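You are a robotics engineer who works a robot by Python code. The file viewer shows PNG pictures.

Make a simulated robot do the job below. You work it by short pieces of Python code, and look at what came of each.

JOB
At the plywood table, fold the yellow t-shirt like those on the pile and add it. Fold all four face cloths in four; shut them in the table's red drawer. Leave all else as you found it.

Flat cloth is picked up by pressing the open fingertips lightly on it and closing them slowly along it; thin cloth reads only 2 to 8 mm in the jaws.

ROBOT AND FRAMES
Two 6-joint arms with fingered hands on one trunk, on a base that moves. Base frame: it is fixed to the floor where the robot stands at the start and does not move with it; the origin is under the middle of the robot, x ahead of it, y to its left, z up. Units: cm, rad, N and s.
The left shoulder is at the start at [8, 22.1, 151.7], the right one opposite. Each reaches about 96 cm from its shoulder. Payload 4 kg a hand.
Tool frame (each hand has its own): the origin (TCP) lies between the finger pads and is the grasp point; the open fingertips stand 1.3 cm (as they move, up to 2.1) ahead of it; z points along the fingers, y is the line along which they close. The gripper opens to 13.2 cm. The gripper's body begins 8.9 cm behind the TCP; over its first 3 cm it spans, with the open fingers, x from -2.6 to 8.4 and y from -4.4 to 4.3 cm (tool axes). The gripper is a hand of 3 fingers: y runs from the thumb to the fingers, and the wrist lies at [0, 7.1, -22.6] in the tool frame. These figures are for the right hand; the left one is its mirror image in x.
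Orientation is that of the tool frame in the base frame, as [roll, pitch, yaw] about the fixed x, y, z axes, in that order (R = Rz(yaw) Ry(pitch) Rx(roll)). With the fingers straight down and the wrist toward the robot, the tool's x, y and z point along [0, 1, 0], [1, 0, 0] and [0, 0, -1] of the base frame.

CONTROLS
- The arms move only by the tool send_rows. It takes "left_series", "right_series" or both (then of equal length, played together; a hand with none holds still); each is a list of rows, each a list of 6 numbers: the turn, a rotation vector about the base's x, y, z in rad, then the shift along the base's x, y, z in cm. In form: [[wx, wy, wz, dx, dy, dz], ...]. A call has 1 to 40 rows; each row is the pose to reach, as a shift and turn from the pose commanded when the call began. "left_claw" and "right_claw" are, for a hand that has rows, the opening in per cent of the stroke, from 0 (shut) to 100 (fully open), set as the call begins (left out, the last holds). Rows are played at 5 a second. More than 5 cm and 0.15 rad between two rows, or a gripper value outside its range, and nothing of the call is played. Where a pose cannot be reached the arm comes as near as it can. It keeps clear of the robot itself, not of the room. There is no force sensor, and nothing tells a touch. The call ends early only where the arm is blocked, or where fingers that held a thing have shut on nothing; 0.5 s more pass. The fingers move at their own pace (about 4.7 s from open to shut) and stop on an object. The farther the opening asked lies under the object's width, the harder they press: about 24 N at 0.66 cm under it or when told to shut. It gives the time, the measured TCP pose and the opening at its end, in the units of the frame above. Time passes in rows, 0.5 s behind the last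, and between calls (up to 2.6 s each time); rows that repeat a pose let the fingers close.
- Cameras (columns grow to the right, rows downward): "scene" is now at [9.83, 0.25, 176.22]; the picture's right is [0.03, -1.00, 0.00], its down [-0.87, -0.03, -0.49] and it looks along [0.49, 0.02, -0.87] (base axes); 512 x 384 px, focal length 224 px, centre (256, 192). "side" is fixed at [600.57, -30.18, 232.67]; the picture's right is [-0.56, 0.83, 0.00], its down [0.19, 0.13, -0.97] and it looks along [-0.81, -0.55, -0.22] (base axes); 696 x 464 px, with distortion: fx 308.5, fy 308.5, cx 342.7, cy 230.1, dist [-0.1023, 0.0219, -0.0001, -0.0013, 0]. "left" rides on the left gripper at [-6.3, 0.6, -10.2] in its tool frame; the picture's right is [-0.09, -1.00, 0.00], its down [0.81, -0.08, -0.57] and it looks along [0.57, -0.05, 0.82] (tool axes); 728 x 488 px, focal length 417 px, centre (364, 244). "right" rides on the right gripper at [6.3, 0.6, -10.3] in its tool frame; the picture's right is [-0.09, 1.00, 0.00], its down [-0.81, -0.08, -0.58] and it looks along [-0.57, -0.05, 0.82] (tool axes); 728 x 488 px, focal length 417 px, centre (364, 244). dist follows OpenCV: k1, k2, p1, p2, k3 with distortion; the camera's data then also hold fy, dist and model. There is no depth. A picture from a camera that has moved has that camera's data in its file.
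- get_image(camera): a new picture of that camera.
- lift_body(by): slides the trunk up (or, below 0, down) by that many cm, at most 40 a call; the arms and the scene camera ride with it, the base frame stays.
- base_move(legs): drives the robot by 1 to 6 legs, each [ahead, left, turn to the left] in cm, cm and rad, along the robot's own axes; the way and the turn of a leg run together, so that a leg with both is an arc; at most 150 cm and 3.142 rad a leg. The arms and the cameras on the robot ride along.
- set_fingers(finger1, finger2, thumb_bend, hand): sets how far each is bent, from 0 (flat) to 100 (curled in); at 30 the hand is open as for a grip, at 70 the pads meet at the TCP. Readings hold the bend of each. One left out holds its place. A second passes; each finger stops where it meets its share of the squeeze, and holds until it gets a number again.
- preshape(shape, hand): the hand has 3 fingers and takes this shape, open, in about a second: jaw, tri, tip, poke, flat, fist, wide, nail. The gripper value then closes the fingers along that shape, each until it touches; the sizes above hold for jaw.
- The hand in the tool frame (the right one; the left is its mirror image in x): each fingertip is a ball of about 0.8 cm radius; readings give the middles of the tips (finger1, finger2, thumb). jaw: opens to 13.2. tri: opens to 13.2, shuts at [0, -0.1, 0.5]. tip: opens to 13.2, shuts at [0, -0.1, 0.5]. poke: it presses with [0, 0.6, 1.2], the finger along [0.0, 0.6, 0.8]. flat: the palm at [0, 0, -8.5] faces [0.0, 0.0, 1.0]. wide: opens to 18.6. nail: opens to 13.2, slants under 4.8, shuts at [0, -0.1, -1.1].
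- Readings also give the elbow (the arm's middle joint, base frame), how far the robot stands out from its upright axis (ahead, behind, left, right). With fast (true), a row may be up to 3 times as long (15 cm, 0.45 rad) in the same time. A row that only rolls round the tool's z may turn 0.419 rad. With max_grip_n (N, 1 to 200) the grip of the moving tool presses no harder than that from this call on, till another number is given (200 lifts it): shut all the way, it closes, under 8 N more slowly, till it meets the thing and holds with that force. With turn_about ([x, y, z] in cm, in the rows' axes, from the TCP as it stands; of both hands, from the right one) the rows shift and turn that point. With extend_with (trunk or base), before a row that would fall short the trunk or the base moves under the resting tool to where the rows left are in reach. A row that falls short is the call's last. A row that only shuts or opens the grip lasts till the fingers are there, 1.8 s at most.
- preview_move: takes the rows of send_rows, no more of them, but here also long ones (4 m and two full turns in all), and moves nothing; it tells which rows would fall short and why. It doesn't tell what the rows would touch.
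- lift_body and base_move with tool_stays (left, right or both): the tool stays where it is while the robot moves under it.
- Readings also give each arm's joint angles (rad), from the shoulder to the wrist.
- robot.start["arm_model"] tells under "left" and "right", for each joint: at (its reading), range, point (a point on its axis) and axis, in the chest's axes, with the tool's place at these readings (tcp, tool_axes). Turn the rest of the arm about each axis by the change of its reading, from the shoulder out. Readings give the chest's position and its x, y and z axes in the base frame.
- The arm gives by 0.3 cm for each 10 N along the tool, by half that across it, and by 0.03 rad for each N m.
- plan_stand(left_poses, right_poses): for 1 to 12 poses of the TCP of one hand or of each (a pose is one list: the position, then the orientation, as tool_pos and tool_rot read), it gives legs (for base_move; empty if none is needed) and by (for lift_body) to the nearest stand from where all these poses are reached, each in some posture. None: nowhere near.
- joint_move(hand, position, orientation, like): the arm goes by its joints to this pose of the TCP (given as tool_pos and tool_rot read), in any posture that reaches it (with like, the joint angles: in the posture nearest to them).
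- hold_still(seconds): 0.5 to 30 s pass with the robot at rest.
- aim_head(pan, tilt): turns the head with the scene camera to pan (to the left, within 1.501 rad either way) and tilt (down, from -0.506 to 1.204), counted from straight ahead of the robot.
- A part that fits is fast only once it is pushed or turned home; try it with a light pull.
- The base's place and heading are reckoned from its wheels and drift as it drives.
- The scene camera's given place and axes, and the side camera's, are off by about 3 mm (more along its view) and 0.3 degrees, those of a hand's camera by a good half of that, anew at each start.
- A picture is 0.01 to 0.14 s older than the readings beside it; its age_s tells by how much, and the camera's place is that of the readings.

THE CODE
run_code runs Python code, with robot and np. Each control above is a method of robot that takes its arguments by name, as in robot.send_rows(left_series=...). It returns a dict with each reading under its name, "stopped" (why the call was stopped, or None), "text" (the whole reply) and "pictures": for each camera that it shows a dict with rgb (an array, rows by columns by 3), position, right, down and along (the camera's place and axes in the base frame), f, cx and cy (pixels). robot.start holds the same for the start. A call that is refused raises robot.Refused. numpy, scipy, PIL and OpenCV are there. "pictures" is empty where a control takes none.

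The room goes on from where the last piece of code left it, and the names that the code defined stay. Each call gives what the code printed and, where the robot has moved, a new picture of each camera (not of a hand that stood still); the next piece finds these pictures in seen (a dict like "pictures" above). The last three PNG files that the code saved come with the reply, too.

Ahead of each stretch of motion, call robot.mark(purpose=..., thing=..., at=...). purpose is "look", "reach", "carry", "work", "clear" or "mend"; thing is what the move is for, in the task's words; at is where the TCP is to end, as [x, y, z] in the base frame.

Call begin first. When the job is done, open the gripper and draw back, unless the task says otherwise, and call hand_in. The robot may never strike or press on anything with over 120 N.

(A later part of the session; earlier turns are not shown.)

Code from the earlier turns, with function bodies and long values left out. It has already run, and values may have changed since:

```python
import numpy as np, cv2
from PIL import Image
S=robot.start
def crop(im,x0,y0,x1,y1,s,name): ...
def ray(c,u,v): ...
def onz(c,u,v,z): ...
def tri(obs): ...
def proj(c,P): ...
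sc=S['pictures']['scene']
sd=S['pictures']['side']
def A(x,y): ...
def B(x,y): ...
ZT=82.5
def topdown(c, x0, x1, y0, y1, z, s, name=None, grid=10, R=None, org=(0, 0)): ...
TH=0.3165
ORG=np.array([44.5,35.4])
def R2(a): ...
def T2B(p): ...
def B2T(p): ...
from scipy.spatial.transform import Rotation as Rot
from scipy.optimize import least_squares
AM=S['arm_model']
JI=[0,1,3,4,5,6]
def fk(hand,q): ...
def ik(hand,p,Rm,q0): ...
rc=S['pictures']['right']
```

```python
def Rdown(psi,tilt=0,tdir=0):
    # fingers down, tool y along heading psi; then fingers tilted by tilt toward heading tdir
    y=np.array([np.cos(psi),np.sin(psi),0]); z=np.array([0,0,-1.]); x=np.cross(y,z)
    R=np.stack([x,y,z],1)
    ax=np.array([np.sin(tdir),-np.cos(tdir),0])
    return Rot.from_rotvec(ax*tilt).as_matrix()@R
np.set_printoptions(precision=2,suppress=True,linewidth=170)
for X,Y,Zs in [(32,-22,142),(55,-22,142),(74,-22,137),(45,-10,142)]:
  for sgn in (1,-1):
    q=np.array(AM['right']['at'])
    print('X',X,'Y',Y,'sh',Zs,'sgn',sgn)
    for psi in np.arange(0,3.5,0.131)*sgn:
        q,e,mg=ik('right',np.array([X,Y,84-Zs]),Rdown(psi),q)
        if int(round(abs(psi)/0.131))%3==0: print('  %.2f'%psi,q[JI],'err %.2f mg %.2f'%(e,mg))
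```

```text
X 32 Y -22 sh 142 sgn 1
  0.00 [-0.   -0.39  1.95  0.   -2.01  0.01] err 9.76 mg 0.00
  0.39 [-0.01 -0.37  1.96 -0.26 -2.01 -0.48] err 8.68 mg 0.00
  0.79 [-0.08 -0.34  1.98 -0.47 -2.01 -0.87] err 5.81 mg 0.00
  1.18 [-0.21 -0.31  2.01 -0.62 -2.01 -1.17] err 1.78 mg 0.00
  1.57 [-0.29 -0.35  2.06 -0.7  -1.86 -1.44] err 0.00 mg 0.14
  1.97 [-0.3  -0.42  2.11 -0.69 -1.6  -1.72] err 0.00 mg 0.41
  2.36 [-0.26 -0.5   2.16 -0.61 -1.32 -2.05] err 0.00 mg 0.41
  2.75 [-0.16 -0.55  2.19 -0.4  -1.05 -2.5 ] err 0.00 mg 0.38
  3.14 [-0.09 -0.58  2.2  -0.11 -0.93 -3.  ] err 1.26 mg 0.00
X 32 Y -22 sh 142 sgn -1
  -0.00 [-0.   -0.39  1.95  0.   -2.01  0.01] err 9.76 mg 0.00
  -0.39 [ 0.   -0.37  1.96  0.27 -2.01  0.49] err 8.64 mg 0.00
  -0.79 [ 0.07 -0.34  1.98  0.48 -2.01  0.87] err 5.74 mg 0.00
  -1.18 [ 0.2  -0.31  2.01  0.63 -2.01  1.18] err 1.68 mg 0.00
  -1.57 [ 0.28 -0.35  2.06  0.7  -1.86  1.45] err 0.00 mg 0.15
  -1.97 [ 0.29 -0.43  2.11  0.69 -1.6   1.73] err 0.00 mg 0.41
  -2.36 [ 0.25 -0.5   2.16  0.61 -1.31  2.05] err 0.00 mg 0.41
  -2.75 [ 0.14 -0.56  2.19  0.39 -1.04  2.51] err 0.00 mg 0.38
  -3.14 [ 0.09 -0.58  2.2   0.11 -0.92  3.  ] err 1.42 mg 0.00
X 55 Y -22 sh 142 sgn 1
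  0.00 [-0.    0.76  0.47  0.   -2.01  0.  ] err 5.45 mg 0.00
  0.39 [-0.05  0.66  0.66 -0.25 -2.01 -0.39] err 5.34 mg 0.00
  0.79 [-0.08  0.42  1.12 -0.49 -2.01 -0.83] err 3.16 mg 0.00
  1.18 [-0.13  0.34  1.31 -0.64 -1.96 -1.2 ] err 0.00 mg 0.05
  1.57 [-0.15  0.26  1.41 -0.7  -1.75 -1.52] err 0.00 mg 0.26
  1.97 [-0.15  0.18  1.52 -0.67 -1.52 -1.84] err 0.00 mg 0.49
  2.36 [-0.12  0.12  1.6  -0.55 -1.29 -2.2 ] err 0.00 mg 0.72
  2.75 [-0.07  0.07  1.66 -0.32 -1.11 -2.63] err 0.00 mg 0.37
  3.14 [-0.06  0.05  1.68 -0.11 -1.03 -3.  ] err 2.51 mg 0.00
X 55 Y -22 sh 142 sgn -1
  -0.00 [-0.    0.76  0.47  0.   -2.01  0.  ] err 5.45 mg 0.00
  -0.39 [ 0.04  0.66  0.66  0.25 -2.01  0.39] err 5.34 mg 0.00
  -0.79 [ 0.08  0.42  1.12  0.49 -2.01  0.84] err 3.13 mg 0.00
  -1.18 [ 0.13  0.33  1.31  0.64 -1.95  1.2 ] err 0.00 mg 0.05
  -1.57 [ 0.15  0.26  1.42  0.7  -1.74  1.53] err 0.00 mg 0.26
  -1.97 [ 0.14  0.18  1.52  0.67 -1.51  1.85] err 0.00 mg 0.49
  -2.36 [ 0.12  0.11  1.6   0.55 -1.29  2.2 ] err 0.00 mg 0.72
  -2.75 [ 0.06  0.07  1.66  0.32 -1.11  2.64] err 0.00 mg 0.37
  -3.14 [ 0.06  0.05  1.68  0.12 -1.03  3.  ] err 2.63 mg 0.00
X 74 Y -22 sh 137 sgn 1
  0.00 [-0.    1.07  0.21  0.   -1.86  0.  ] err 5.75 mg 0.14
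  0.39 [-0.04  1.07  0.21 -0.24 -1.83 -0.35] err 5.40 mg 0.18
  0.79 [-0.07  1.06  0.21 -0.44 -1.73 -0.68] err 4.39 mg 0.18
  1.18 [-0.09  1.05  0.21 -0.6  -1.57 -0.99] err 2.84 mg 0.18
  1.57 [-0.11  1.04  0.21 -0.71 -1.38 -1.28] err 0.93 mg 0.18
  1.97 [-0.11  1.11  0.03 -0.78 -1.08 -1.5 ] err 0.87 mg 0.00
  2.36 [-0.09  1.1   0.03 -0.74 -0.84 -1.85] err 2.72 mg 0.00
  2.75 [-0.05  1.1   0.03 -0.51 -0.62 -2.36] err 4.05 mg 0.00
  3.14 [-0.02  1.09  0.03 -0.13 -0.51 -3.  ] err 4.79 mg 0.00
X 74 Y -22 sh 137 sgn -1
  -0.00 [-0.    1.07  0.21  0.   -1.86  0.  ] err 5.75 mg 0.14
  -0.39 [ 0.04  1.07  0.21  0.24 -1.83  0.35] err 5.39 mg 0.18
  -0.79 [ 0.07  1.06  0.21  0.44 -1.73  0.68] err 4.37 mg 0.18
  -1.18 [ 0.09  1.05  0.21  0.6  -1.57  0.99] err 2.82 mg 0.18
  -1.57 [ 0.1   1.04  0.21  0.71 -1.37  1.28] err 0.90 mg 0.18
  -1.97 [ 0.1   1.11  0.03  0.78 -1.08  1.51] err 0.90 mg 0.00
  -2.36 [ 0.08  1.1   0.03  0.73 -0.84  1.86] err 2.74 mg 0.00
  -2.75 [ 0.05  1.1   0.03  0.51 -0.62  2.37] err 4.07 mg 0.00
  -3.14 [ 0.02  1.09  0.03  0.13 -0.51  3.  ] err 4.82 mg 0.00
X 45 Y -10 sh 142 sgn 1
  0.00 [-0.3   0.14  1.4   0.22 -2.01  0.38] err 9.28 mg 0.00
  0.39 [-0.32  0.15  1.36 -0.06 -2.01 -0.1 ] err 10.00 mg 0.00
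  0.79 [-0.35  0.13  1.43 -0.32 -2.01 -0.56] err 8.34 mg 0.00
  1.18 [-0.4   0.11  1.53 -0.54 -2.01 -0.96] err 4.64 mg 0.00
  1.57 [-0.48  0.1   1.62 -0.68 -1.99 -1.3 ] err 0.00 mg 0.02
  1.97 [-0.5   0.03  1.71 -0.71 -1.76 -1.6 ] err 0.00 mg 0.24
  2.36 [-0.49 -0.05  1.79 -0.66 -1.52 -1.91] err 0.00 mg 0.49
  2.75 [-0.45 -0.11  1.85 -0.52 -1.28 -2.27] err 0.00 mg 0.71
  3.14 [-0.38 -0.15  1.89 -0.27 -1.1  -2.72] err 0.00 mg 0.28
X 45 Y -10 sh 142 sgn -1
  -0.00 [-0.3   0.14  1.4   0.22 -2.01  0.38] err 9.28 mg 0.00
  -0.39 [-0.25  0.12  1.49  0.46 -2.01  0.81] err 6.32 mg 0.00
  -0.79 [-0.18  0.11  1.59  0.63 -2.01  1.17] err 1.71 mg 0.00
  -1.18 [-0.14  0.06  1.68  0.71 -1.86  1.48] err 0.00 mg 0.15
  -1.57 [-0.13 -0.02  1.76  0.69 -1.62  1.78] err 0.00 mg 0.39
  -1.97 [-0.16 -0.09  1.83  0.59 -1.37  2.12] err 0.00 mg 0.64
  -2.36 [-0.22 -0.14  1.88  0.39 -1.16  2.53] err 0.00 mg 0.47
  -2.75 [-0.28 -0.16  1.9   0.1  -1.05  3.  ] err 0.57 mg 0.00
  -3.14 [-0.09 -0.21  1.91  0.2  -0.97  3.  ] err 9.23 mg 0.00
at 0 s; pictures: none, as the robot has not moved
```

```python
from scipy.interpolate import PchipInterpolator
from scipy.spatial.transform import Slerp
ST=dict(S)
CMD={}
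def upd(r,keep=()):
    global ST
    for k,v in r.items():
        if k!='pictures': ST[k]=v
    for h in ('left','right'):
        if h not in keep:
            CMD[h]=meas(h)
    if r.get('stopped'): print('STOPPED:',r['stopped']); print(r['text'])
    return r
def meas(h): return (np.array(ST[h+'_tool_pos'],float),Rot.from_euler('xyz',ST[h+'_tool_rot']).as_matrix())
upd(S)
def status():
    x,y,a=ST['robot x, y, heading']
    print('t',ST['clock'],'base(T)',B2T([x,y]),round(a-TH,3),'chest z',ST['chest position'][2])
    for h in ('left','right'):
        p,R=meas(h); pr=par(R)
        print(h,'T',B2T(p),'psi %.2f tilt'%pr[0],pr[1:],'w',ST[h+'_grip_width'],'dz cmd %.2f'%(p[2]-CMD[h][0][2]),'q',np.array(ST[h+'_joint angles'])[JI])
# pose parameters in the table frame: u,v,z,psi,tu,tv  (tu,tv: fingers lean toward +u,+v)
def Rpar(psi,tu=0,tv=0):
    t=np.hypot(tu,tv)
    return Rdown(psi+TH,t,np.arctan2(tv,tu)+TH)
def par(R,near=None):
    z=R[:,2]; t=np.arccos(np.clip(-z[2],-1,1)); d=np.arctan2(z[1],z[0])
    ax=np.array([np.sin(d),-np.cos(d),0]); R0=Rot.from_rotvec(-ax*t).as_matrix()@R
    psi=np.arctan2(R0[1,1],R0[0,1])-TH
    ref=0 if near is None else near
    psi=(psi-ref+np.pi)%(2*np.pi)-np.pi+ref
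    return np.array([psi,t*np.cos(d-TH),t*np.sin(d-TH)])
def cur(h):
    p,R=CMD[h]; return np.r_[B2T(p),par(R,1.2 if h=='left' else -1.2)]
def full(w): return np.r_[w,np.zeros(6-len(w))]
def plan(wl=None,wr=None,step=4.0,rstep=0.13,ease=True,n=None,start=None):
    W={h:np.array([cur(h) if start is None else start[h]]+[full(w) for w in ws]) for h,ws in (('left',wl),('right',wr)) if ws is not None}
    def cost(A):
        d=np.diff(A,axis=0); return np.maximum(np.linalg.norm(d[:,:3],axis=1)/step,np.linalg.norm(d[:,3:],axis=1)/rstep)
    c=np.max([cost(A) for A in W.values()],axis=0)+1e-3
    t=np.r_[0,np.cumsum(c)]
    tt=np.linspace(0,t[-1],600)
    D={h:(PchipInterpolator(t,A)(tt) if len(t)>2 else A[0]+np.outer(tt/t[-1],A[1]-A[0])) for h,A in W.items()}
    s=np.r_[0,np.cumsum(np.max([cost(A) for A in D.values()],axis=0)+1e-9)]
    N=n or int(np.ceil(s[-1]+(2 if ease else 0)))
    N=max(N,1)
    k=np.arange(1,N+1)
    w=np.minimum(1,np.minimum(k,N+1-k)/3.0) if ease else np.ones(N)
    ss=np.cumsum(w)/w.sum()*s[-1]
    return {h:np.stack([np.interp(ss,s,A[:,j]) for j in range(6)],1) for h,A in D.items()}
def torows(h,P):
    p0,R0=CMD[h]
    return [[round(float(x),4) for x in np.r_[Rot.from_matrix(Rpar(*w[3:])@R0.T).as_rotvec(),T2B(w[:3])-p0]] for w in P]
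def check(P,base=None,zc=None,q0=None,every=3,verbose=True):
    # own IK along a plan; base=(u,v,heading) in the table frame
    if base is None:
        x,y,a=ST['robot x, y, heading']
    else:
        x,y=T2B(base[:2]); a=base[2]+TH
    zc=zc or ST['chest position'][2]
    Rb=Rot.from_euler('z',a).as_matrix(); o=np.array([x+.25*np.cos(a),y+.25*np.sin(a),zc]); out={}
    for h,A in P.items():
        q=np.array(ST[h+'_joint angles'] if q0 is None else q0[h]); worst=0; mm=9; Q=[]; el=999
        for i,w in enumerate(A):
            q,e,mg=ik(h,Rb.T@(T2B(w[:3])-o),Rb.T@Rpar(*w[3:]),q)
            if e>0.05:
                q2=q.copy(); q2[3]=max(q2[3],0.7); q2[1]-=.3
                q2,e2,mg2=ik(h,Rb.T@(T2B(w[:3])-o),Rb.T@Rpar(*w[3:]),q2)
                if e2<e: q,e,mg=q2,e2,mg2
            Q.append(q); worst=max(worst,e); mm=min(mm,mg); el=min(el,fk(h,q)[2][3][2]+zc)
            if verbose and (i%every==0 or i==len(A)-1): print(h[0],i,w,q[JI],'e %.2f m %.2f'%(e,mg))
        Q=np.array(Q); print(h,'n',len(A),'worst %.2f margin %.2f maxdq %.2f elbow z %.0f'%(worst,mm,np.abs(np.diff(Q,axis=0)).max() if len(Q)>1 else 0,el))
        out[h]=Q[-1]
    return out
def preview(P):
    r=robot.preview_move(**{h+'_series':torows(h,A[:40]) for h,A in P.items()}); print(r['text'])
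def go(P,lc=None,rc=None,contact=False,**kw):
    N=len(next(iter(P.values()))); r=None
    for i in range(0,N,40):
        a={h+'_series':torows(h,A[i:i+40]) for h,A in P.items()}
        if lc is not None and i==0: a['left_claw']=float(lc)
        if rc is not None and i==0: a['right_claw']=float(rc)
        r=robot.send_rows(**a,**kw)
        for h,A in P.items():
            w=A[i:i+40][-1]; CMD[h]=(T2B(w[:3]),Rpar(*w[3:]))
        upd(r,keep=('left','right') if not r.get('stopped') else ())
        if r.get('stopped'): break
    return r
def R2T(X,Y):
    x,y,a=ST['robot x, y, heading']; return B2T(np.array([x,y])+R2(a)@np.array([X,Y]))
status()
l1=R2T(29,26); r1=R2T(40,-26); l0=cur('left'); r0=cur('right')
P=plan([[*(l0[:2]*.65+l1*.35),85,1.15-TH],[*l1,113,2.15-TH]],[[*(r0[:2]*.65+r1*.35),85,-1.25-TH],[*r1,113,-2.35-TH]])
check(P); preview(P)
```

```text
t 0.0 base(T) [-53.39 -19.87] -0.315 chest z 151.65
left T [-20.53 -10.76  79.49] psi -0.32 tilt [ 0. -0.] w 13.2 dz cmd 0.00 q [-0.12 -0.23  1.55  0.09 -2.01  0.13]
right T [-18.26 -42.07  79.64] psi -0.32 tilt [-0.  0.] w 13.2 dz cmd 0.00 q [-0.29  0.14  1.16  0.2  -1.97  0.3 ]
l 0 [-20.52 -10.73  79.5   -0.28   0.    -0.  ] [-0.11 -0.22  1.54  0.1  -2.01  0.15] e 0.03 m 0.00
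l 3 [-20.34 -10.31  80.1    0.04   0.    -0.  ] [-0.01 -0.24  1.58  0.25 -1.99  0.39] e 0.00 m 0.02
l 6 [-20.05  -9.6   81.75   0.39   0.    -0.  ] [ 0.1  -0.28  1.66  0.4  -1.95  0.64] e 0.00 m 0.05
l 9 [-19.68  -8.71  84.2    0.74   0.    -0.  ] [ 0.21 -0.34  1.77  0.53 -1.9   0.9 ] e 0.00 m 0.11
l 12 [-19.23  -7.63  88.71   1.08   0.     0.  ] [ 0.32 -0.4   1.95  0.63 -1.86  1.17] e 0.00 m 0.14
l 15 [-18.62  -6.17  98.18   1.43   0.     0.  ] [ 0.42 -0.45  2.26  0.72 -1.91  1.54] e 0.00 m 0.09
l 18 [-17.98  -4.63 109.29   1.74   0.     0.  ] [ 0.49 -0.39  2.55  0.79 -2.01  1.98] e 0.55 m 0.00
l 20 [-17.77  -4.12 113.     1.83   0.     0.  ] [ 0.49 -0.32  2.57  0.8  -2.01  2.11] e 2.74 m 0.00
left n 21 worst 2.74 margin 0.00 maxdq 0.15 elbow z 114
r 0 [-18.29 -42.14  79.65  -0.36  -0.     0.  ] [-0.28  0.14  1.15  0.23 -1.96  0.34] e 0.00 m 0.05
r 3 [-18.61 -43.08  80.23  -0.7   -0.     0.  ] [-0.21  0.09  1.23  0.39 -1.91  0.61] e 0.00 m 0.10
r 6 [-19.16 -44.68  81.83  -1.08  -0.     0.  ] [-0.11  0.02  1.37  0.54 -1.84  0.9 ] e 0.00 m 0.17
r 9 [-19.85 -46.68  84.22  -1.46  -0.     0.  ] [-0.02 -0.06  1.53  0.64 -1.75  1.19] e 0.00 m 0.26
r 12 [-20.68 -49.1   88.68  -1.84   0.     0.  ] [ 0.08 -0.15  1.75  0.7  -1.67  1.49] e 0.00 m 0.33
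r 15 [-21.81 -52.37  98.15  -2.22   0.     0.  ] [ 0.19 -0.2   2.07  0.7  -1.71  1.88] e 0.00 m 0.30
r 18 [-23.   -55.82 109.29  -2.56   0.     0.  ] [ 0.29 -0.12  2.35  0.67 -1.85  2.27] e 0.00 m 0.16
r 20 [-23.39 -56.97 113.    -2.67   0.     0.  ] [ 0.32 -0.06  2.42  0.66 -1.92  2.4 ] e 0.00 m 0.09
right n 21 worst 0.00 margin 0.05 maxdq 0.14 elbow z 114
left hand would fall short: row 13, 14, 15, 16, 17, 18, 19, 20, 21 (row 13: the arm would meet the robot's body; short by 0.7 cm and 0.035 rad; the last pose is in reach with the trunk moved by 5.0 cm; with extend_with the robot looks for a place from which the rows are in reach)
left fingertips at the last pose, as now bent (base frame): [[25.8, 32.8, 112.6], [23.8, 31.5, 112.6], [32.9, 19.7, 112.6]]
right fingertips at the last pose, as now bent (base frame): [[35.6, -32.1, 112.6], [33.9, -30.5, 112.6], [45.2, -20.7, 112.6]]
at 0 s; pictures: scene, side
```

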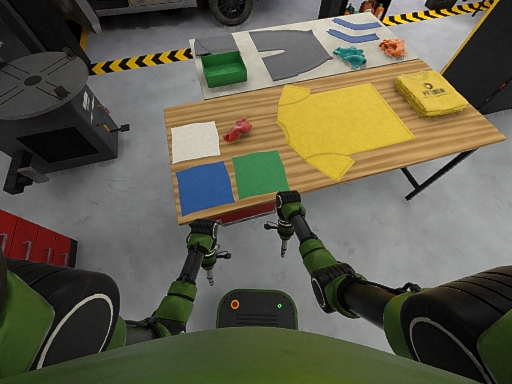

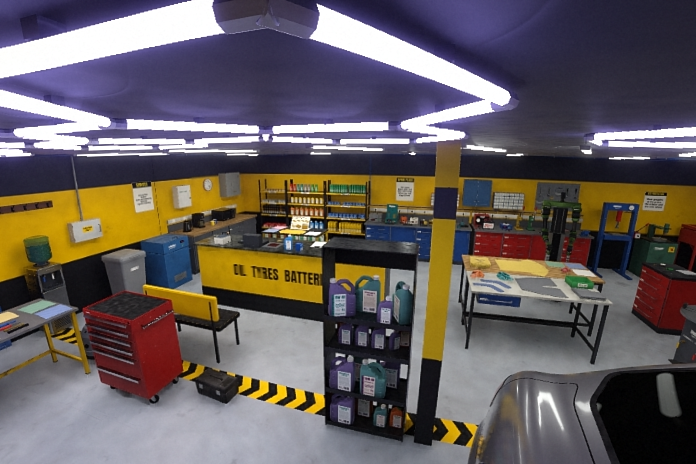

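```python
status()
l1=R2T(37,22); r1=R2T(44,-26); l0=cur('left'); r0=cur('right')
P0=plan([[*(l0[:2]*.5+l1*.5),86,1.2-TH],[*l1,109,2.15-TH]],[[*(r0[:2]*.9+r1*.1),86,-1.25-TH],[*r1,109,-2.35-TH]])
q=check(P0,every=10); preview(P0)
print(l1,r1)
st={'left':np.array([4,-77,84,2.15,0,0]),'right':np.array([15.5,-130.5,84,-2.35,0,0])}
Pn=plan([[10,-77,98,2.15],[25.5,-77,104,2.15],[41,-77,98,2.15],[47,-77,85,2.15]],[[18,-130.5,90,-2.35],[25.5,-130.5,93,-2.35],[33,-130.5,90,-2.35],[35.5,-130.5,85,-2.35]],start=st)
check(Pn,base=(-30,-100,0),zc=138,q0=q,every=4)
```

```text
t 0.0 base(T) [-53.39 -19.87] -0.315 chest z 151.65
left T [-20.53 -10.76  79.49] psi -0.32 tilt [ 0. -0.] w 13.2 dz cmd 0.00 q [-0.12 -0.23  1.55  0.09 -2.01  0.13]
right T [-18.26 -42.07  79.64] psi -0.32 tilt [-0.  0.] w 13.2 dz cmd 0.00 q [-0.29  0.14  1.16  0.2  -1.97  0.3 ]
l 0 [-20.39 -10.76  79.5   -0.27   0.    -0.  ] [-0.11 -0.22  1.54  0.1  -2.01  0.16] e 0.04 m 0.00
l 10 [-15.97 -10.58  85.98   0.88   0.    -0.  ] [ 0.18 -0.27  1.77  0.61 -1.86  1.09] e 0.00 m 0.14
l 20 [-11.4  -10.4  109.     1.83   0.     0.  ] [ 0.23 -0.21  2.42  0.68 -1.86  2.24] e 0.00 m 0.15
left n 21 worst 0.04 margin 0.00 maxdq 0.14 elbow z 114
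r 0 [-18.26 -42.07  79.65  -0.36  -0.     0.  ] [-0.29  0.14  1.15  0.23 -1.96  0.34] e 0.00 m 0.05
r 10 [-18.39 -43.67  85.98  -1.56  -0.     0.  ] [-0.1  -0.07  1.6   0.68 -1.67  1.37] e 0.00 m 0.33
r 20 [-19.59 -58.21 109.    -2.67   0.     0.  ] [ 0.28 -0.03  2.25  0.61 -1.79  2.34] e 0.00 m 0.22
right n 21 worst 0.00 margin 0.05 maxdq 0.11 elbow z 114
every row is in reach
left fingertips at the last pose, as now bent (base frame): [[33.8, 28.8, 108.6], [31.8, 27.5, 108.6], [40.9, 15.7, 108.6]]
right fingertips at the last pose, as now bent (base frame): [[39.6, -32.1, 108.6], [37.9, -30.5, 108.6], [49.2, -20.7, 108.6]]
[-11.4 -10.4] [-19.59 -58.21]
l 0 [  4.18 -77.    85.32   2.15   0.     0.  ] [ 0.3  -0.39  2.24  0.67 -1.62  1.97] e 0.00 m 0.32
l 4 [ 10.35 -77.    98.31   2.15   0.     0.  ] [ 0.24 -0.06  2.38  0.71 -1.94  2.31] e 0.00 m 0.06
l 8 [ 25.02 -77.   103.99   2.15   0.     0.  ] [ 0.16  0.37  2.    0.68 -1.95  2.39] e 0.00 m 0.06
l 12 [ 39.91 -77.    98.89   2.15   0.     0.  ] [ 0.12  0.65  1.35  0.61 -1.63  2.19] e 0.00 m 0.37
l 16 [ 46.76 -77.    86.31   2.15   0.     0.  ] [ 0.11  0.92  0.48  0.68 -1.14  1.83] e 0.00 m 0.45
l 17 [ 47.   -77.    85.     2.15   0.     0.  ] [ 0.1   1.03  0.21  0.74 -1.02  1.72] e 0.09 m 0.18
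left n 18 worst 0.09 margin 0.01 maxdq 0.27 elbow z 100
r 0 [  15.55 -130.5    84.55   -2.35    0.      0.  ] [ 0.39 -0.06  1.94  0.64 -1.57  2.06] e 0.00 m 0.44
r 4 [  18.15 -130.5    90.15   -2.35    0.      0.  ] [ 0.36  0.04  2.    0.63 -1.68  2.18] e 0.00 m 0.32
r 8 [  25.27 -130.5    93.     -2.35    0.      0.  ] [ 0.31  0.24  1.83  0.61 -1.68  2.24] e 0.00 m 0.32
r 12 [  32.51 -130.5    90.42   -2.35    0.      0.  ] [ 0.26  0.39  1.53  0.59 -1.54  2.18] e 0.00 m 0.47
r 16 [  35.43 -130.5    85.48   -2.35    0.      0.  ] [ 0.25  0.45  1.29  0.6  -1.38  2.09] e 0.00 m 0.63
r 17 [  35.5  -130.5    85.     -2.35    0.      0.  ] [ 0.25  0.45  1.28  0.6  -1.37  2.09] e 0.00 m 0.64
right n 18 worst 0.00 margin 0.31 maxdq 0.08 elbow z 100
at 0 s; pictures: scene, side
```

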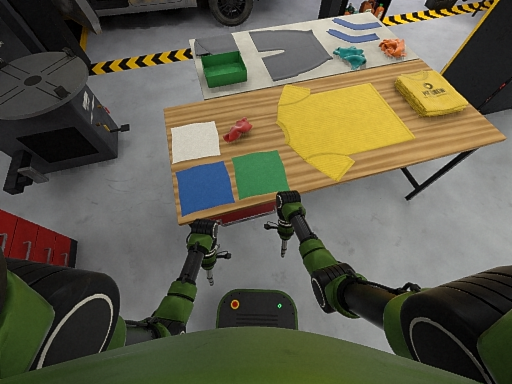

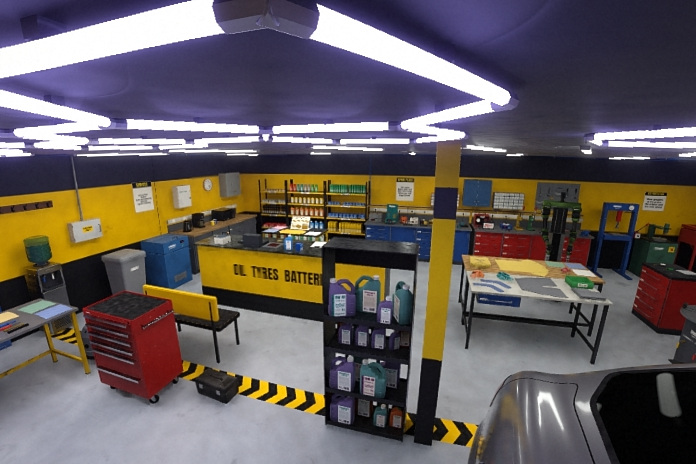

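```python
def leg_to(u,v,hd=0):
    x,y,a=ST['robot x, y, heading']; g=T2B([u,v]); th=hd+TH-a
    d=R2(a).T@(g-np.array([x,y]))
    V=np.eye(2) if abs(th)<1e-4 else np.array([[np.sin(th)/th,-(1-np.cos(th))/th],[(1-np.cos(th))/th,np.sin(th)/th]])
    return [float(z) for z in np.r_[np.linalg.solve(V,d),th]]
def mark(purpose,thing,w): robot.mark(purpose=purpose,thing=thing,at=[round(float(x),1) for x in T2B(np.array(w[:3],float))])
mark('reach','yellow t-shirt',[4,-77,84])
r=go(P0,lc=42,rc=42); status(); print(ST['left_fingertips'],ST['right_fingertips'],ST['left_bend'])
if not r['stopped']:
    L=leg_to(-28,-102); print(L)
    r=upd(robot.base_move(legs=[L])); status(); print(r['text'])
```

```text
t 5.5 base(T) [-53.39 -19.87] -0.315 chest z 151.65
left T [-11.4  -10.41 109.02] psi 1.83 tilt [-0.  0.] w 5.56 dz cmd 0.02 q [ 0.23 -0.21  2.42  0.68 -1.86  2.24]
right T [-19.63 -58.22 109.04] psi -2.66 tilt [-0.  0.] w 5.51 dz cmd 0.04 q [ 0.28 -0.03  2.25  0.62 -1.79  2.34]
[[-1.17, 3.47, 0.55], [1.17, 3.53, 0.48], [-0.01, -3.68, 0.38]] [[1.16, 3.62, 0.59], [-1.22, 3.56, 0.6], [0.0, -3.76, 0.41]] [54.0, 54.0, 53.0]
[38.091539143030374, -77.45903960498329, 0.3145]
t 10.6 base(T) [ -28.96 -101.74] -0.011 chest z 151.65
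left T [  8.45 -79.92 109.07] psi 2.14 tilt [-0.  0.] w 5.56 dz cmd 0.00 q [ 0.23 -0.21  2.42  0.68 -1.86  2.24]
right T [  15.05 -127.96  109.  ] psi -2.36 tilt [-0.  0.] w 5.51 dz cmd 0.00 q [ 0.28 -0.03  2.25  0.62 -1.79  2.34]
clock: 10.6
left_tool_pos: [77.4, -37.92, 109.07]
left_tool_rot: [3.138, -0.002, -2.26]
left_grip_width: 5.56
left_shape: jaw
left_bend: [54.0, 54.0, 53.0]
left_fingertips: [[-1.17, 3.47, 0.55], [1.17, 3.53, 0.48], [-0.01, -3.68, 0.38]]
left_joint angles: [0.229, -0.208, 0.0, 2.423, 0.682, -1.861, 2.239]
left_elbow: [46.3, -48.5, 114.2]
right_tool_pos: [98.63, -81.52, 109.0]
right_tool_rot: [3.14, 0.003, -0.469]
right_grip_width: 5.51
right_shape: jaw
right_bend: [53.0, 53.0, 53.0]
right_fingertips: [[1.16, 3.62, 0.59], [-1.22, 3.56, 0.6], [0.0, -3.76, 0.41]]
right_joint angles: [0.283, -0.031, 0.0, 2.25, 0.62, -1.792, 2.339]
right_elbow: [65.7, -88.5, 114.1]
trunk travel left (down, up): [-76.9, 7.1]
robot x, y, heading: [48.64, -70.3, 0.306]
stands out: [51.0, 29.0, 33.0, 37.0]
chest position: [49.09, -69.96, 151.65]
chest axes: [[0.9532, 0.3023, -0.0015], [-0.3023, 0.9532, 0.0006], [0.0016, -0.0001, 1.0]]
head pan, tilt: [0.031, 1.061]
at 11 s; pictures: scene, right, left, side
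```

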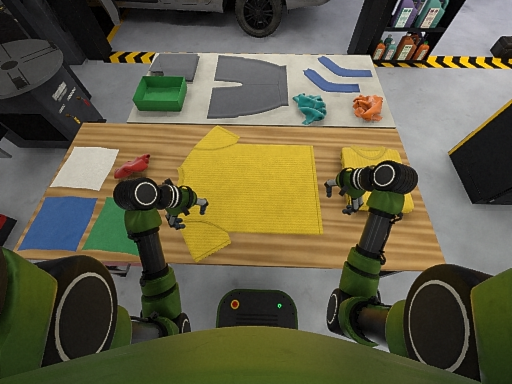

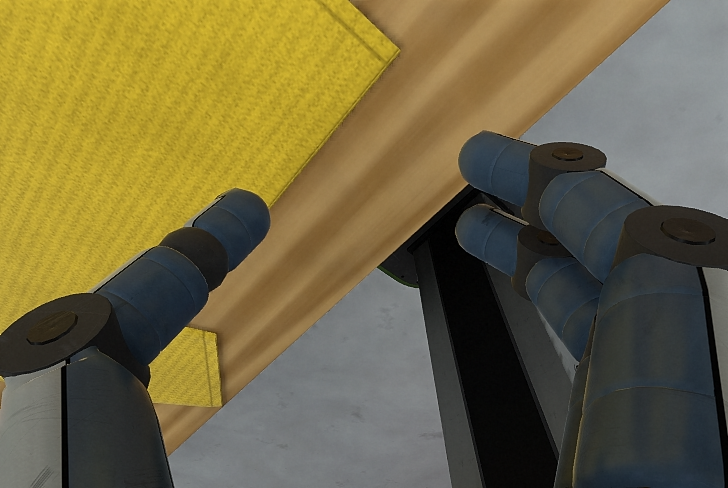

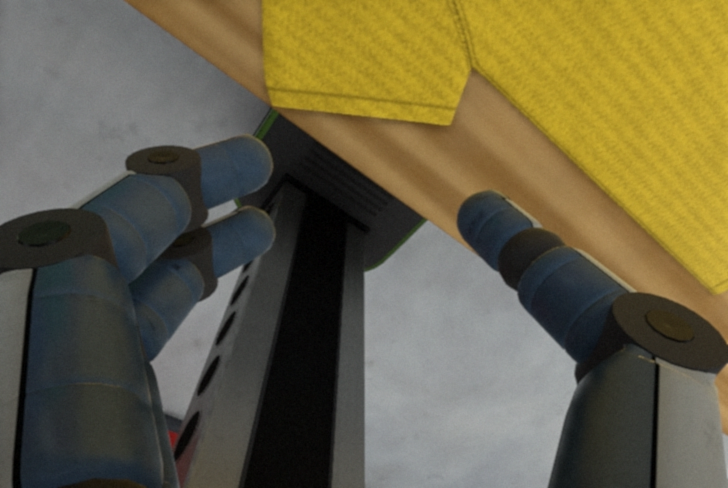

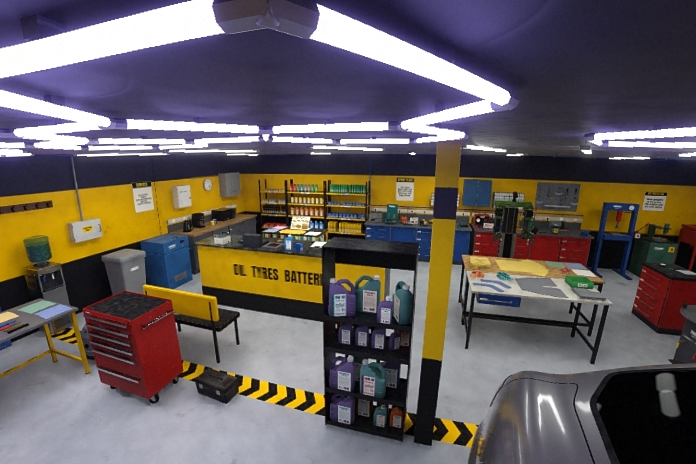

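```python
V1=dict(seen)
sc,lc,rc=V1['scene'],V1['left'],V1['right']
for n,o in dict(tip=[(lc,271,106),(rc,221,407)],cuff=[(lc,450,125),(rc,217,333)],hem=[(lc,716,293),(rc,400,50)]).items():
    p,e=tri(o); print(n,B2T(p),e)
def tmap(c,u0,u1,v0,v1,z,s,name=None,grid=10): return topdown(c,u0,u1,v0,v1,z,s,name,grid,R2(TH),ORG)
tmap(sc,-10,90,-190,10,ZT,7,'a.png')
tmap(lc,-5,35,-140,-65,ZT,16,'b.png',5); tmap(rc,-5,35,-140,-65,ZT,16,'c.png',5);
```

```text
tip [ -0.18 -76.35  82.4 ] [0.13, 0.13]
cuff [  8.05 -90.06  82.2 ] [0.02, 0.02]
hem [  12.71 -129.54   82.05] [0.14, 0.14]
at 11 s; pictures: a.png, b.png, c.png
```

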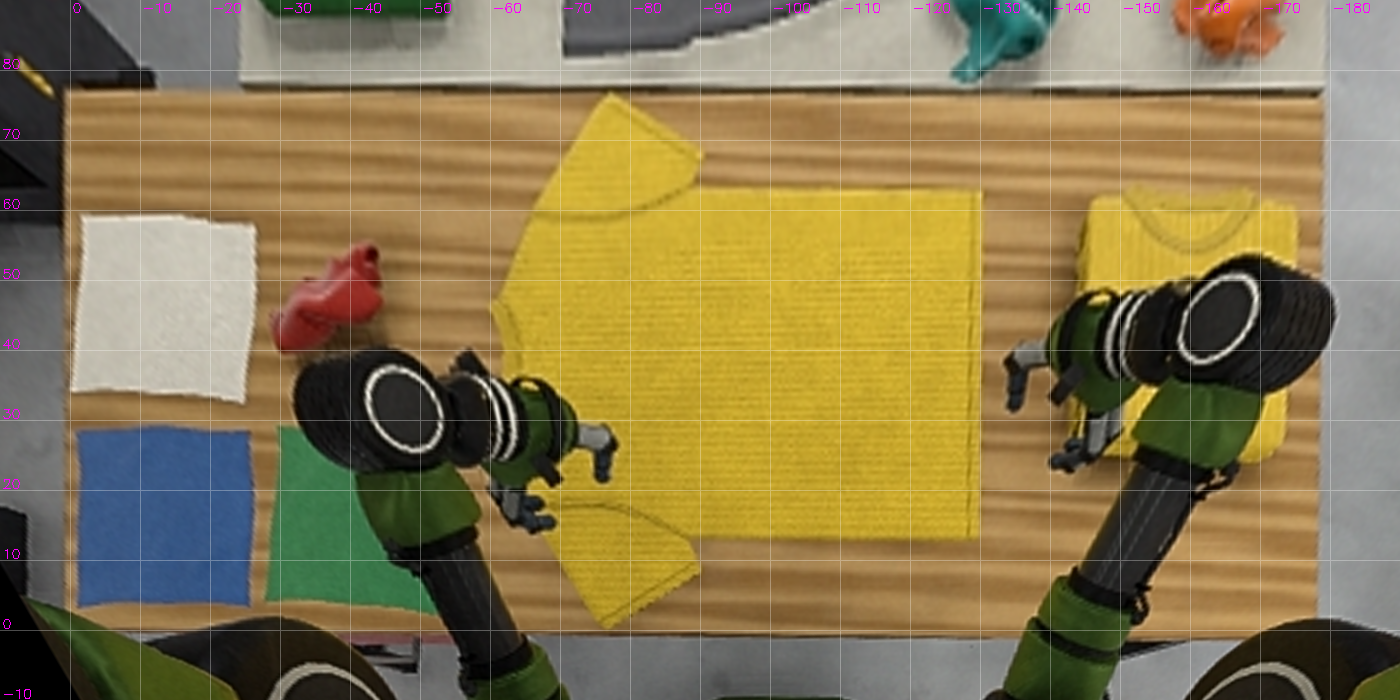

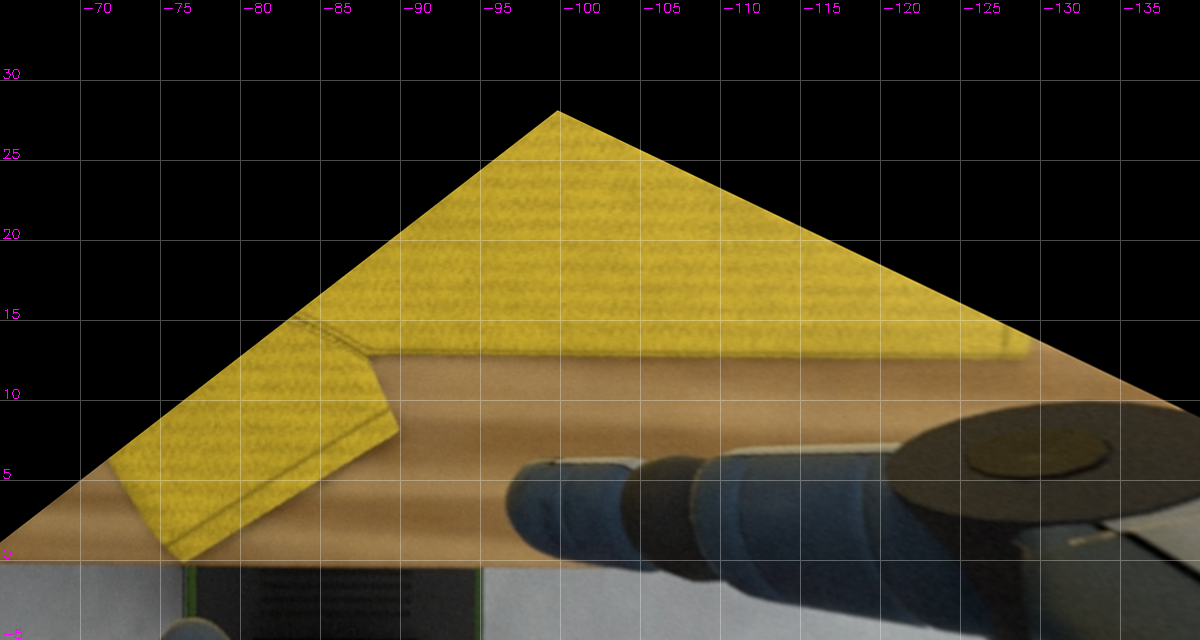

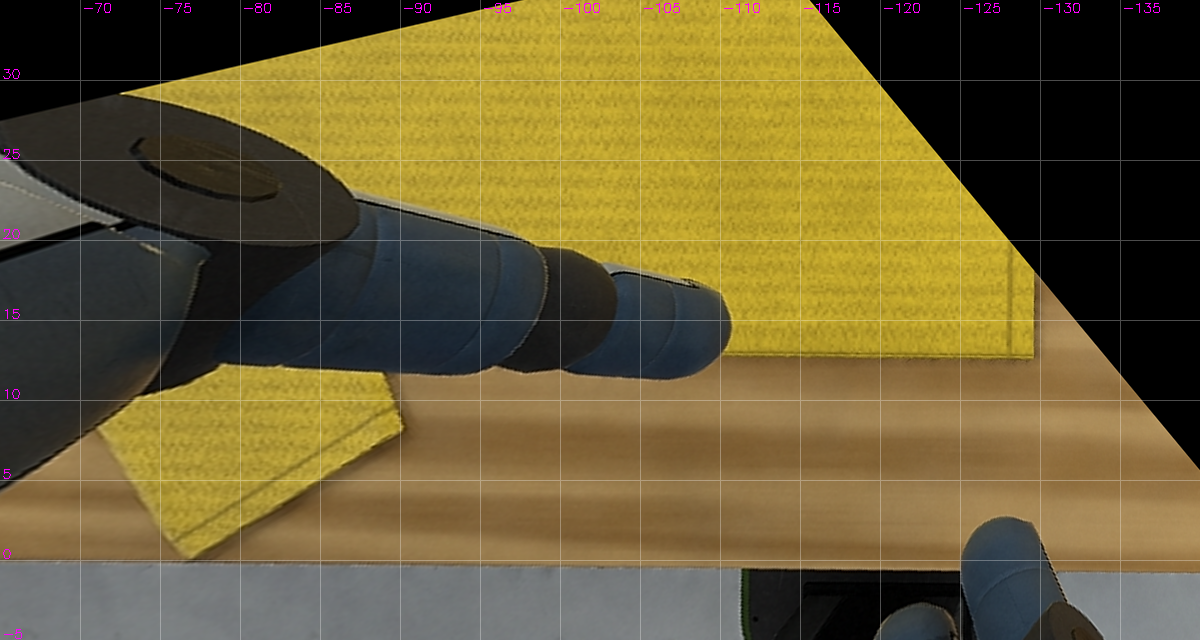

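```python
def rereg(du,dv,da,piv=(0,0)):
    # the table is seen shifted by du,dv at the pivot and turned by da: move the table frame onto it
    global TH,ORG
    p=T2B([piv[0]+du,piv[1]+dv]); TH+=da; ORG=p-R2(TH)@np.array(piv,float)
rereg(-0.42,0.9,-0.0073,(0,-102))
mark('reach','yellow t-shirt',[4,-77,84])
r=upd(robot.lift_body(by=-14)); status()
```

```text
t 12.8 base(T) [ -28.54 -102.85] -0.003 chest z 137.62
left T [  8.74 -80.71  95.13] psi 2.15 tilt [-0.  0.] w 5.56 dz cmd 0.00 q [ 0.23 -0.21  2.42  0.68 -1.86  2.24]
right T [  15.67 -128.71   95.1 ] psi -2.35 tilt [-0.  0.] w 5.51 dz cmd 0.00 q [ 0.28 -0.03  2.25  0.62 -1.8   2.34]
at 13 s; pictures: scene, right, left, side
```

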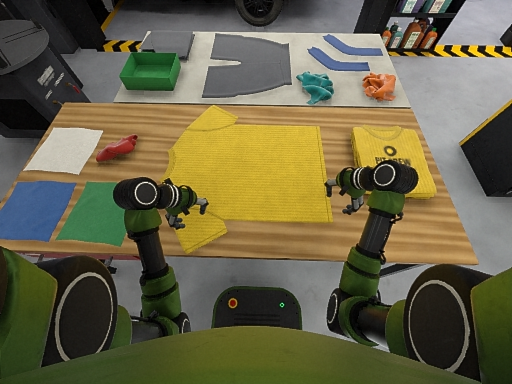

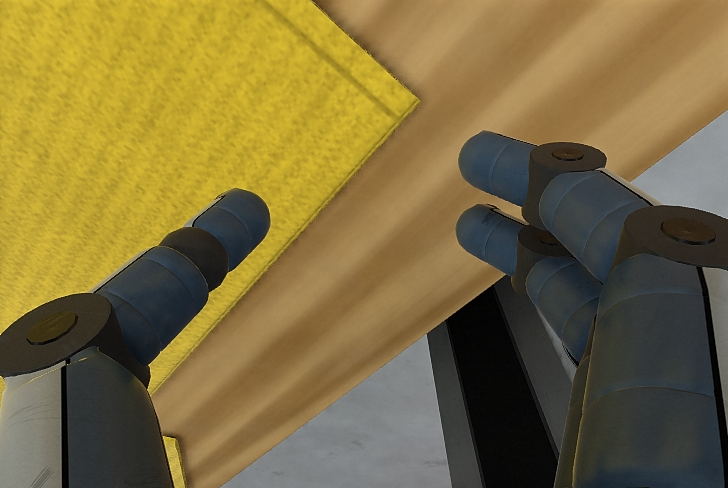

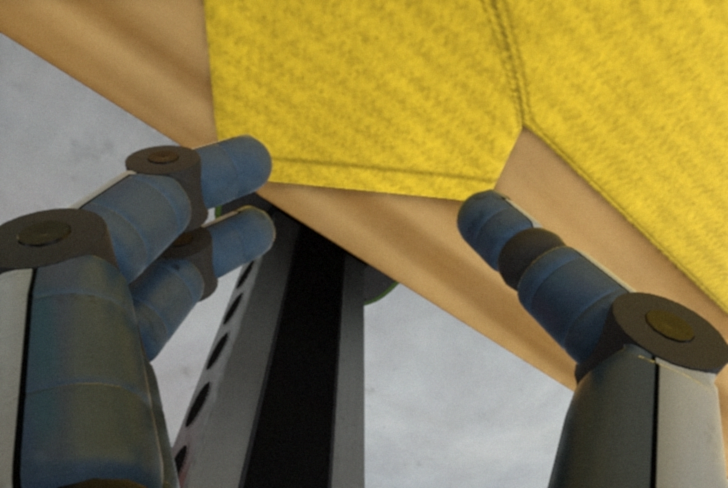

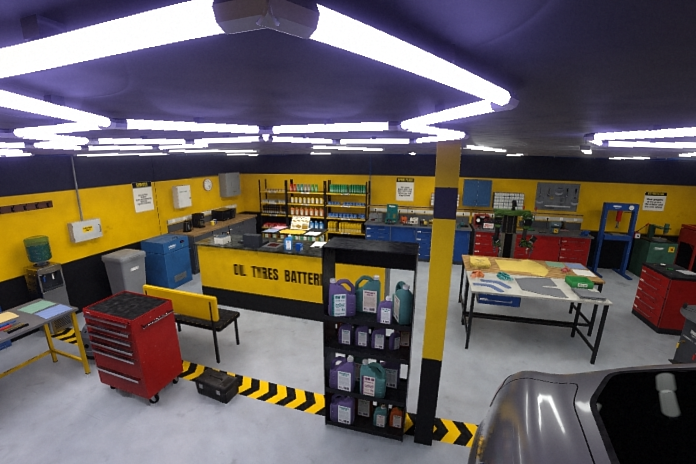

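```python
V2=dict(seen)
for n,o in dict(armpit=[(V1['left'],473,68),(V2['left'],524,125)],hem=[(V1['left'],716,293),(V1['right'],400,50),(V2['right'],419,100)],cuff=[(V1['left'],450,125),(V1['right'],217,333),(V2['right'],176,438)]).items():
    p,e=tri(o); print(n,B2T(p),e)
def px(c,u,v,z=82.2): return B2T(onz(c,u,v,z))
print('shoulder edge',px(V2['left'],204,2),px(V2['left'],218,135),'tip',px(V1['left'],271,106),'hem',px(V2['right'],419,100),px(V2['right'],312,1))
tmap(V2['scene'],-10,90,-190,10,82.2,7,'a.png')
tmap(V2['scene'],15,70,-180,-135,87.3,16,'b.png',5);
```

```text
armpit [ 13.06 -89.08  81.79] [0.01, 0.01]
hem [  13.29 -130.33   82.08] [0.2, 0.09, 0.11]
cuff [  8.42 -90.88  82.26] [0.01, 0.07, 0.06]
shoulder edge [  7.42 -71.94  82.2 ] [  1.8  -75.53  82.2 ] tip [ -0.15 -77.26  82.2 ] hem [  13.21 -130.34   82.2 ] [  20.43 -130.38   82.2 ]
at 13 s; pictures: a.png, b.png
```

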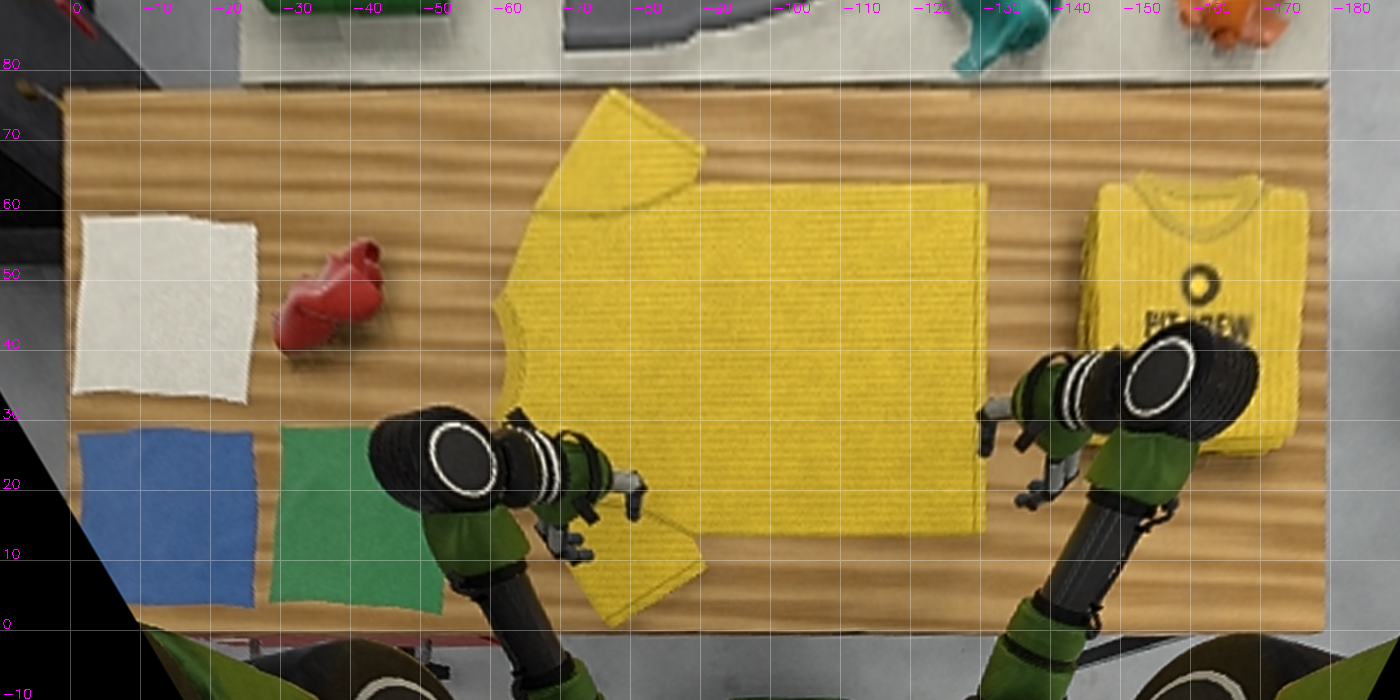

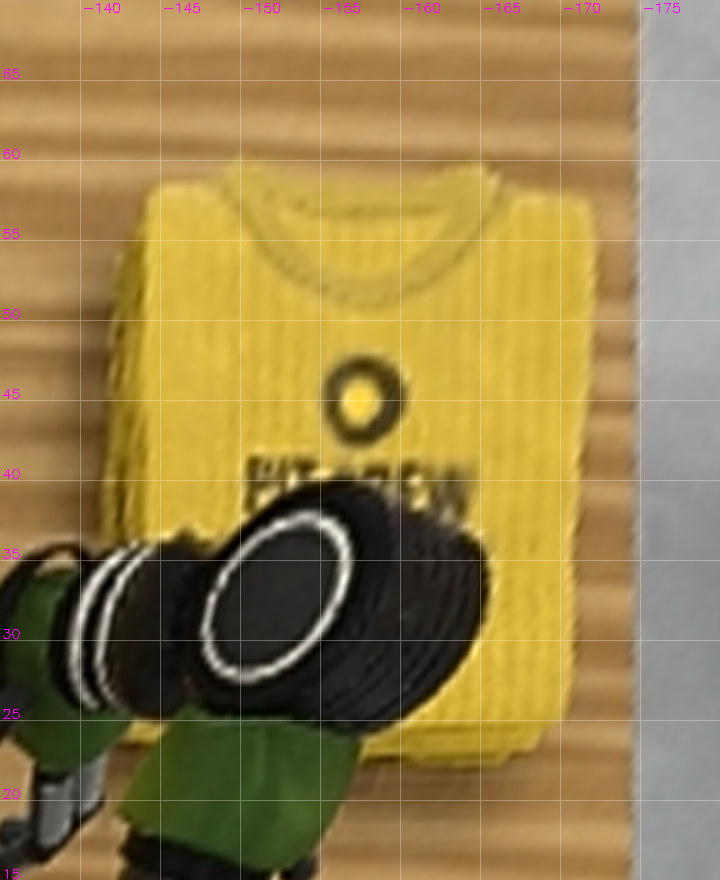

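```python
def pinch_pose(E,psi,w,inset=0.3,z=83.2):
    # fingers (tool +y side) stand inset inside the edge point E, thumb farther in
    n=-np.array([np.cos(psi),np.sin(psi)])
    return np.r_[np.array(E)+n*(inset+w/2+0.85),z,psi,0,0]
gl=pinch_pose((2.8,-74.9),2.14,4.2); gr=pinch_pose((15.5,-130.35),-1.7,4.0)
up=lambda w,d: np.array(w)+[0,0,d,0,0,0]
P=plan([up(gl,3),up(gl,0.6)],[up(gr,3),up(gr,0.6)])
P={h:np.vstack([A,up(A[-1],-.3),up(A[-1],-.6)]) for h,A in P.items()}
q=check(P,every=20)
st={'left':np.array([5.7,-79.4,83.2,2.14,0,0]),'right':np.array([15.7,-125.2,83.2,-1.7,0,0])}
Pn=plan([[11,-79.4,96,2.14],[24.4,-79.4,101,2.14],[37,-79.4,96,2.14],[43,-79.4,85,2.14]],[[18,-125.2,89,-1.7],[24.4,-125.2,91.5,-1.7],[30.5,-125.2,89,-1.7],[33,-125.2,85,-1.7]],start=st)
check(Pn,q0=q,every=8)
mark('reach','yellow t-shirt',gl)
r=go(P,lc=4.2/13.2*100,rc=4.0/13.2*100); status(); print(ST['left_fingertips'],ST['right_fingertips'])
```

```text
l 0 [  8.5  -80.53  95.12   2.14  -0.     0.  ] [ 0.25 -0.2   2.42  0.69 -1.87  2.23] e 0.00 m 0.14
l 10 [  4.55 -77.64  83.2    2.14   0.     0.  ] [ 0.41 -0.4   2.2   0.69 -1.65  1.84] e 0.00 m 0.36
left n 11 worst 0.00 margin 0.13 maxdq 0.09 elbow z 100
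r 0 [  15.68 -128.62   95.09   -2.31   -0.      0.  ] [ 0.27 -0.02  2.23  0.63 -1.81  2.32] e 0.00 m 0.20
r 10 [  15.91 -127.23   83.2    -1.7     0.      0.  ] [ 0.25 -0.03  1.87  0.73 -1.86  1.66] e 0.00 m 0.15
right n 11 worst 0.00 margin 0.03 maxdq 0.13 elbow z 100
l 0 [  5.85 -79.4   84.5    2.14   0.     0.  ] [ 0.32 -0.38  2.22  0.67 -1.63  1.94] e 0.00 m 0.34
l 8 [ 27.23 -79.4  100.67   2.14   0.     0.  ] [ 0.17  0.34  1.94  0.67 -1.89  2.32] e 0.00 m 0.12
l 15 [ 43.   -79.4   85.     2.14   0.     0.  ] [ 0.13  0.65  0.95  0.64 -1.32  1.94] e 0.00 m 0.69
left n 16 worst 0.00 margin 0.05 maxdq 0.17 elbow z 100
r 0 [  15.75 -125.2    83.78   -1.7     0.      0.  ] [ 0.2  -0.04  1.91  0.73 -1.84  1.71] e 0.00 m 0.17
r 8 [  25.78 -125.2    91.32   -1.7     0.      0.  ] [ 0.15  0.27  1.75  0.75 -1.93  1.85] e 0.00 m 0.08
r 15 [  33.  -125.2   85.    -1.7    0.     0. ] [ 0.13  0.42  1.33  0.71 -1.72  1.69] e 0.00 m 0.29
right n 16 worst 0.00 margin 0.05 maxdq 0.08 elbow z 100
t 15.1 base(T) [ -28.54 -102.85] -0.003 chest z 137.65
left T [  4.5  -77.64  84.8 ] psi 2.14 tilt [-0.  0.] w 4.16 dz cmd 1.60 q [ 0.4  -0.41  2.25  0.69 -1.67  1.88]
right T [  15.87 -127.25   83.75] psi -1.70 tilt [ 0. -0.] w 3.94 dz cmd 0.55 q [ 0.26 -0.03  1.9   0.73 -1.88  1.66]
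[[-1.23, 2.77, 0.49], [1.12, 2.86, 0.53], [-0.01, -3.0, 0.43]] [[1.21, 2.76, 0.52], [-1.13, 2.82, 0.46], [0.05, -2.93, 0.46]]
at 15 s; pictures: scene, right, left, side
```

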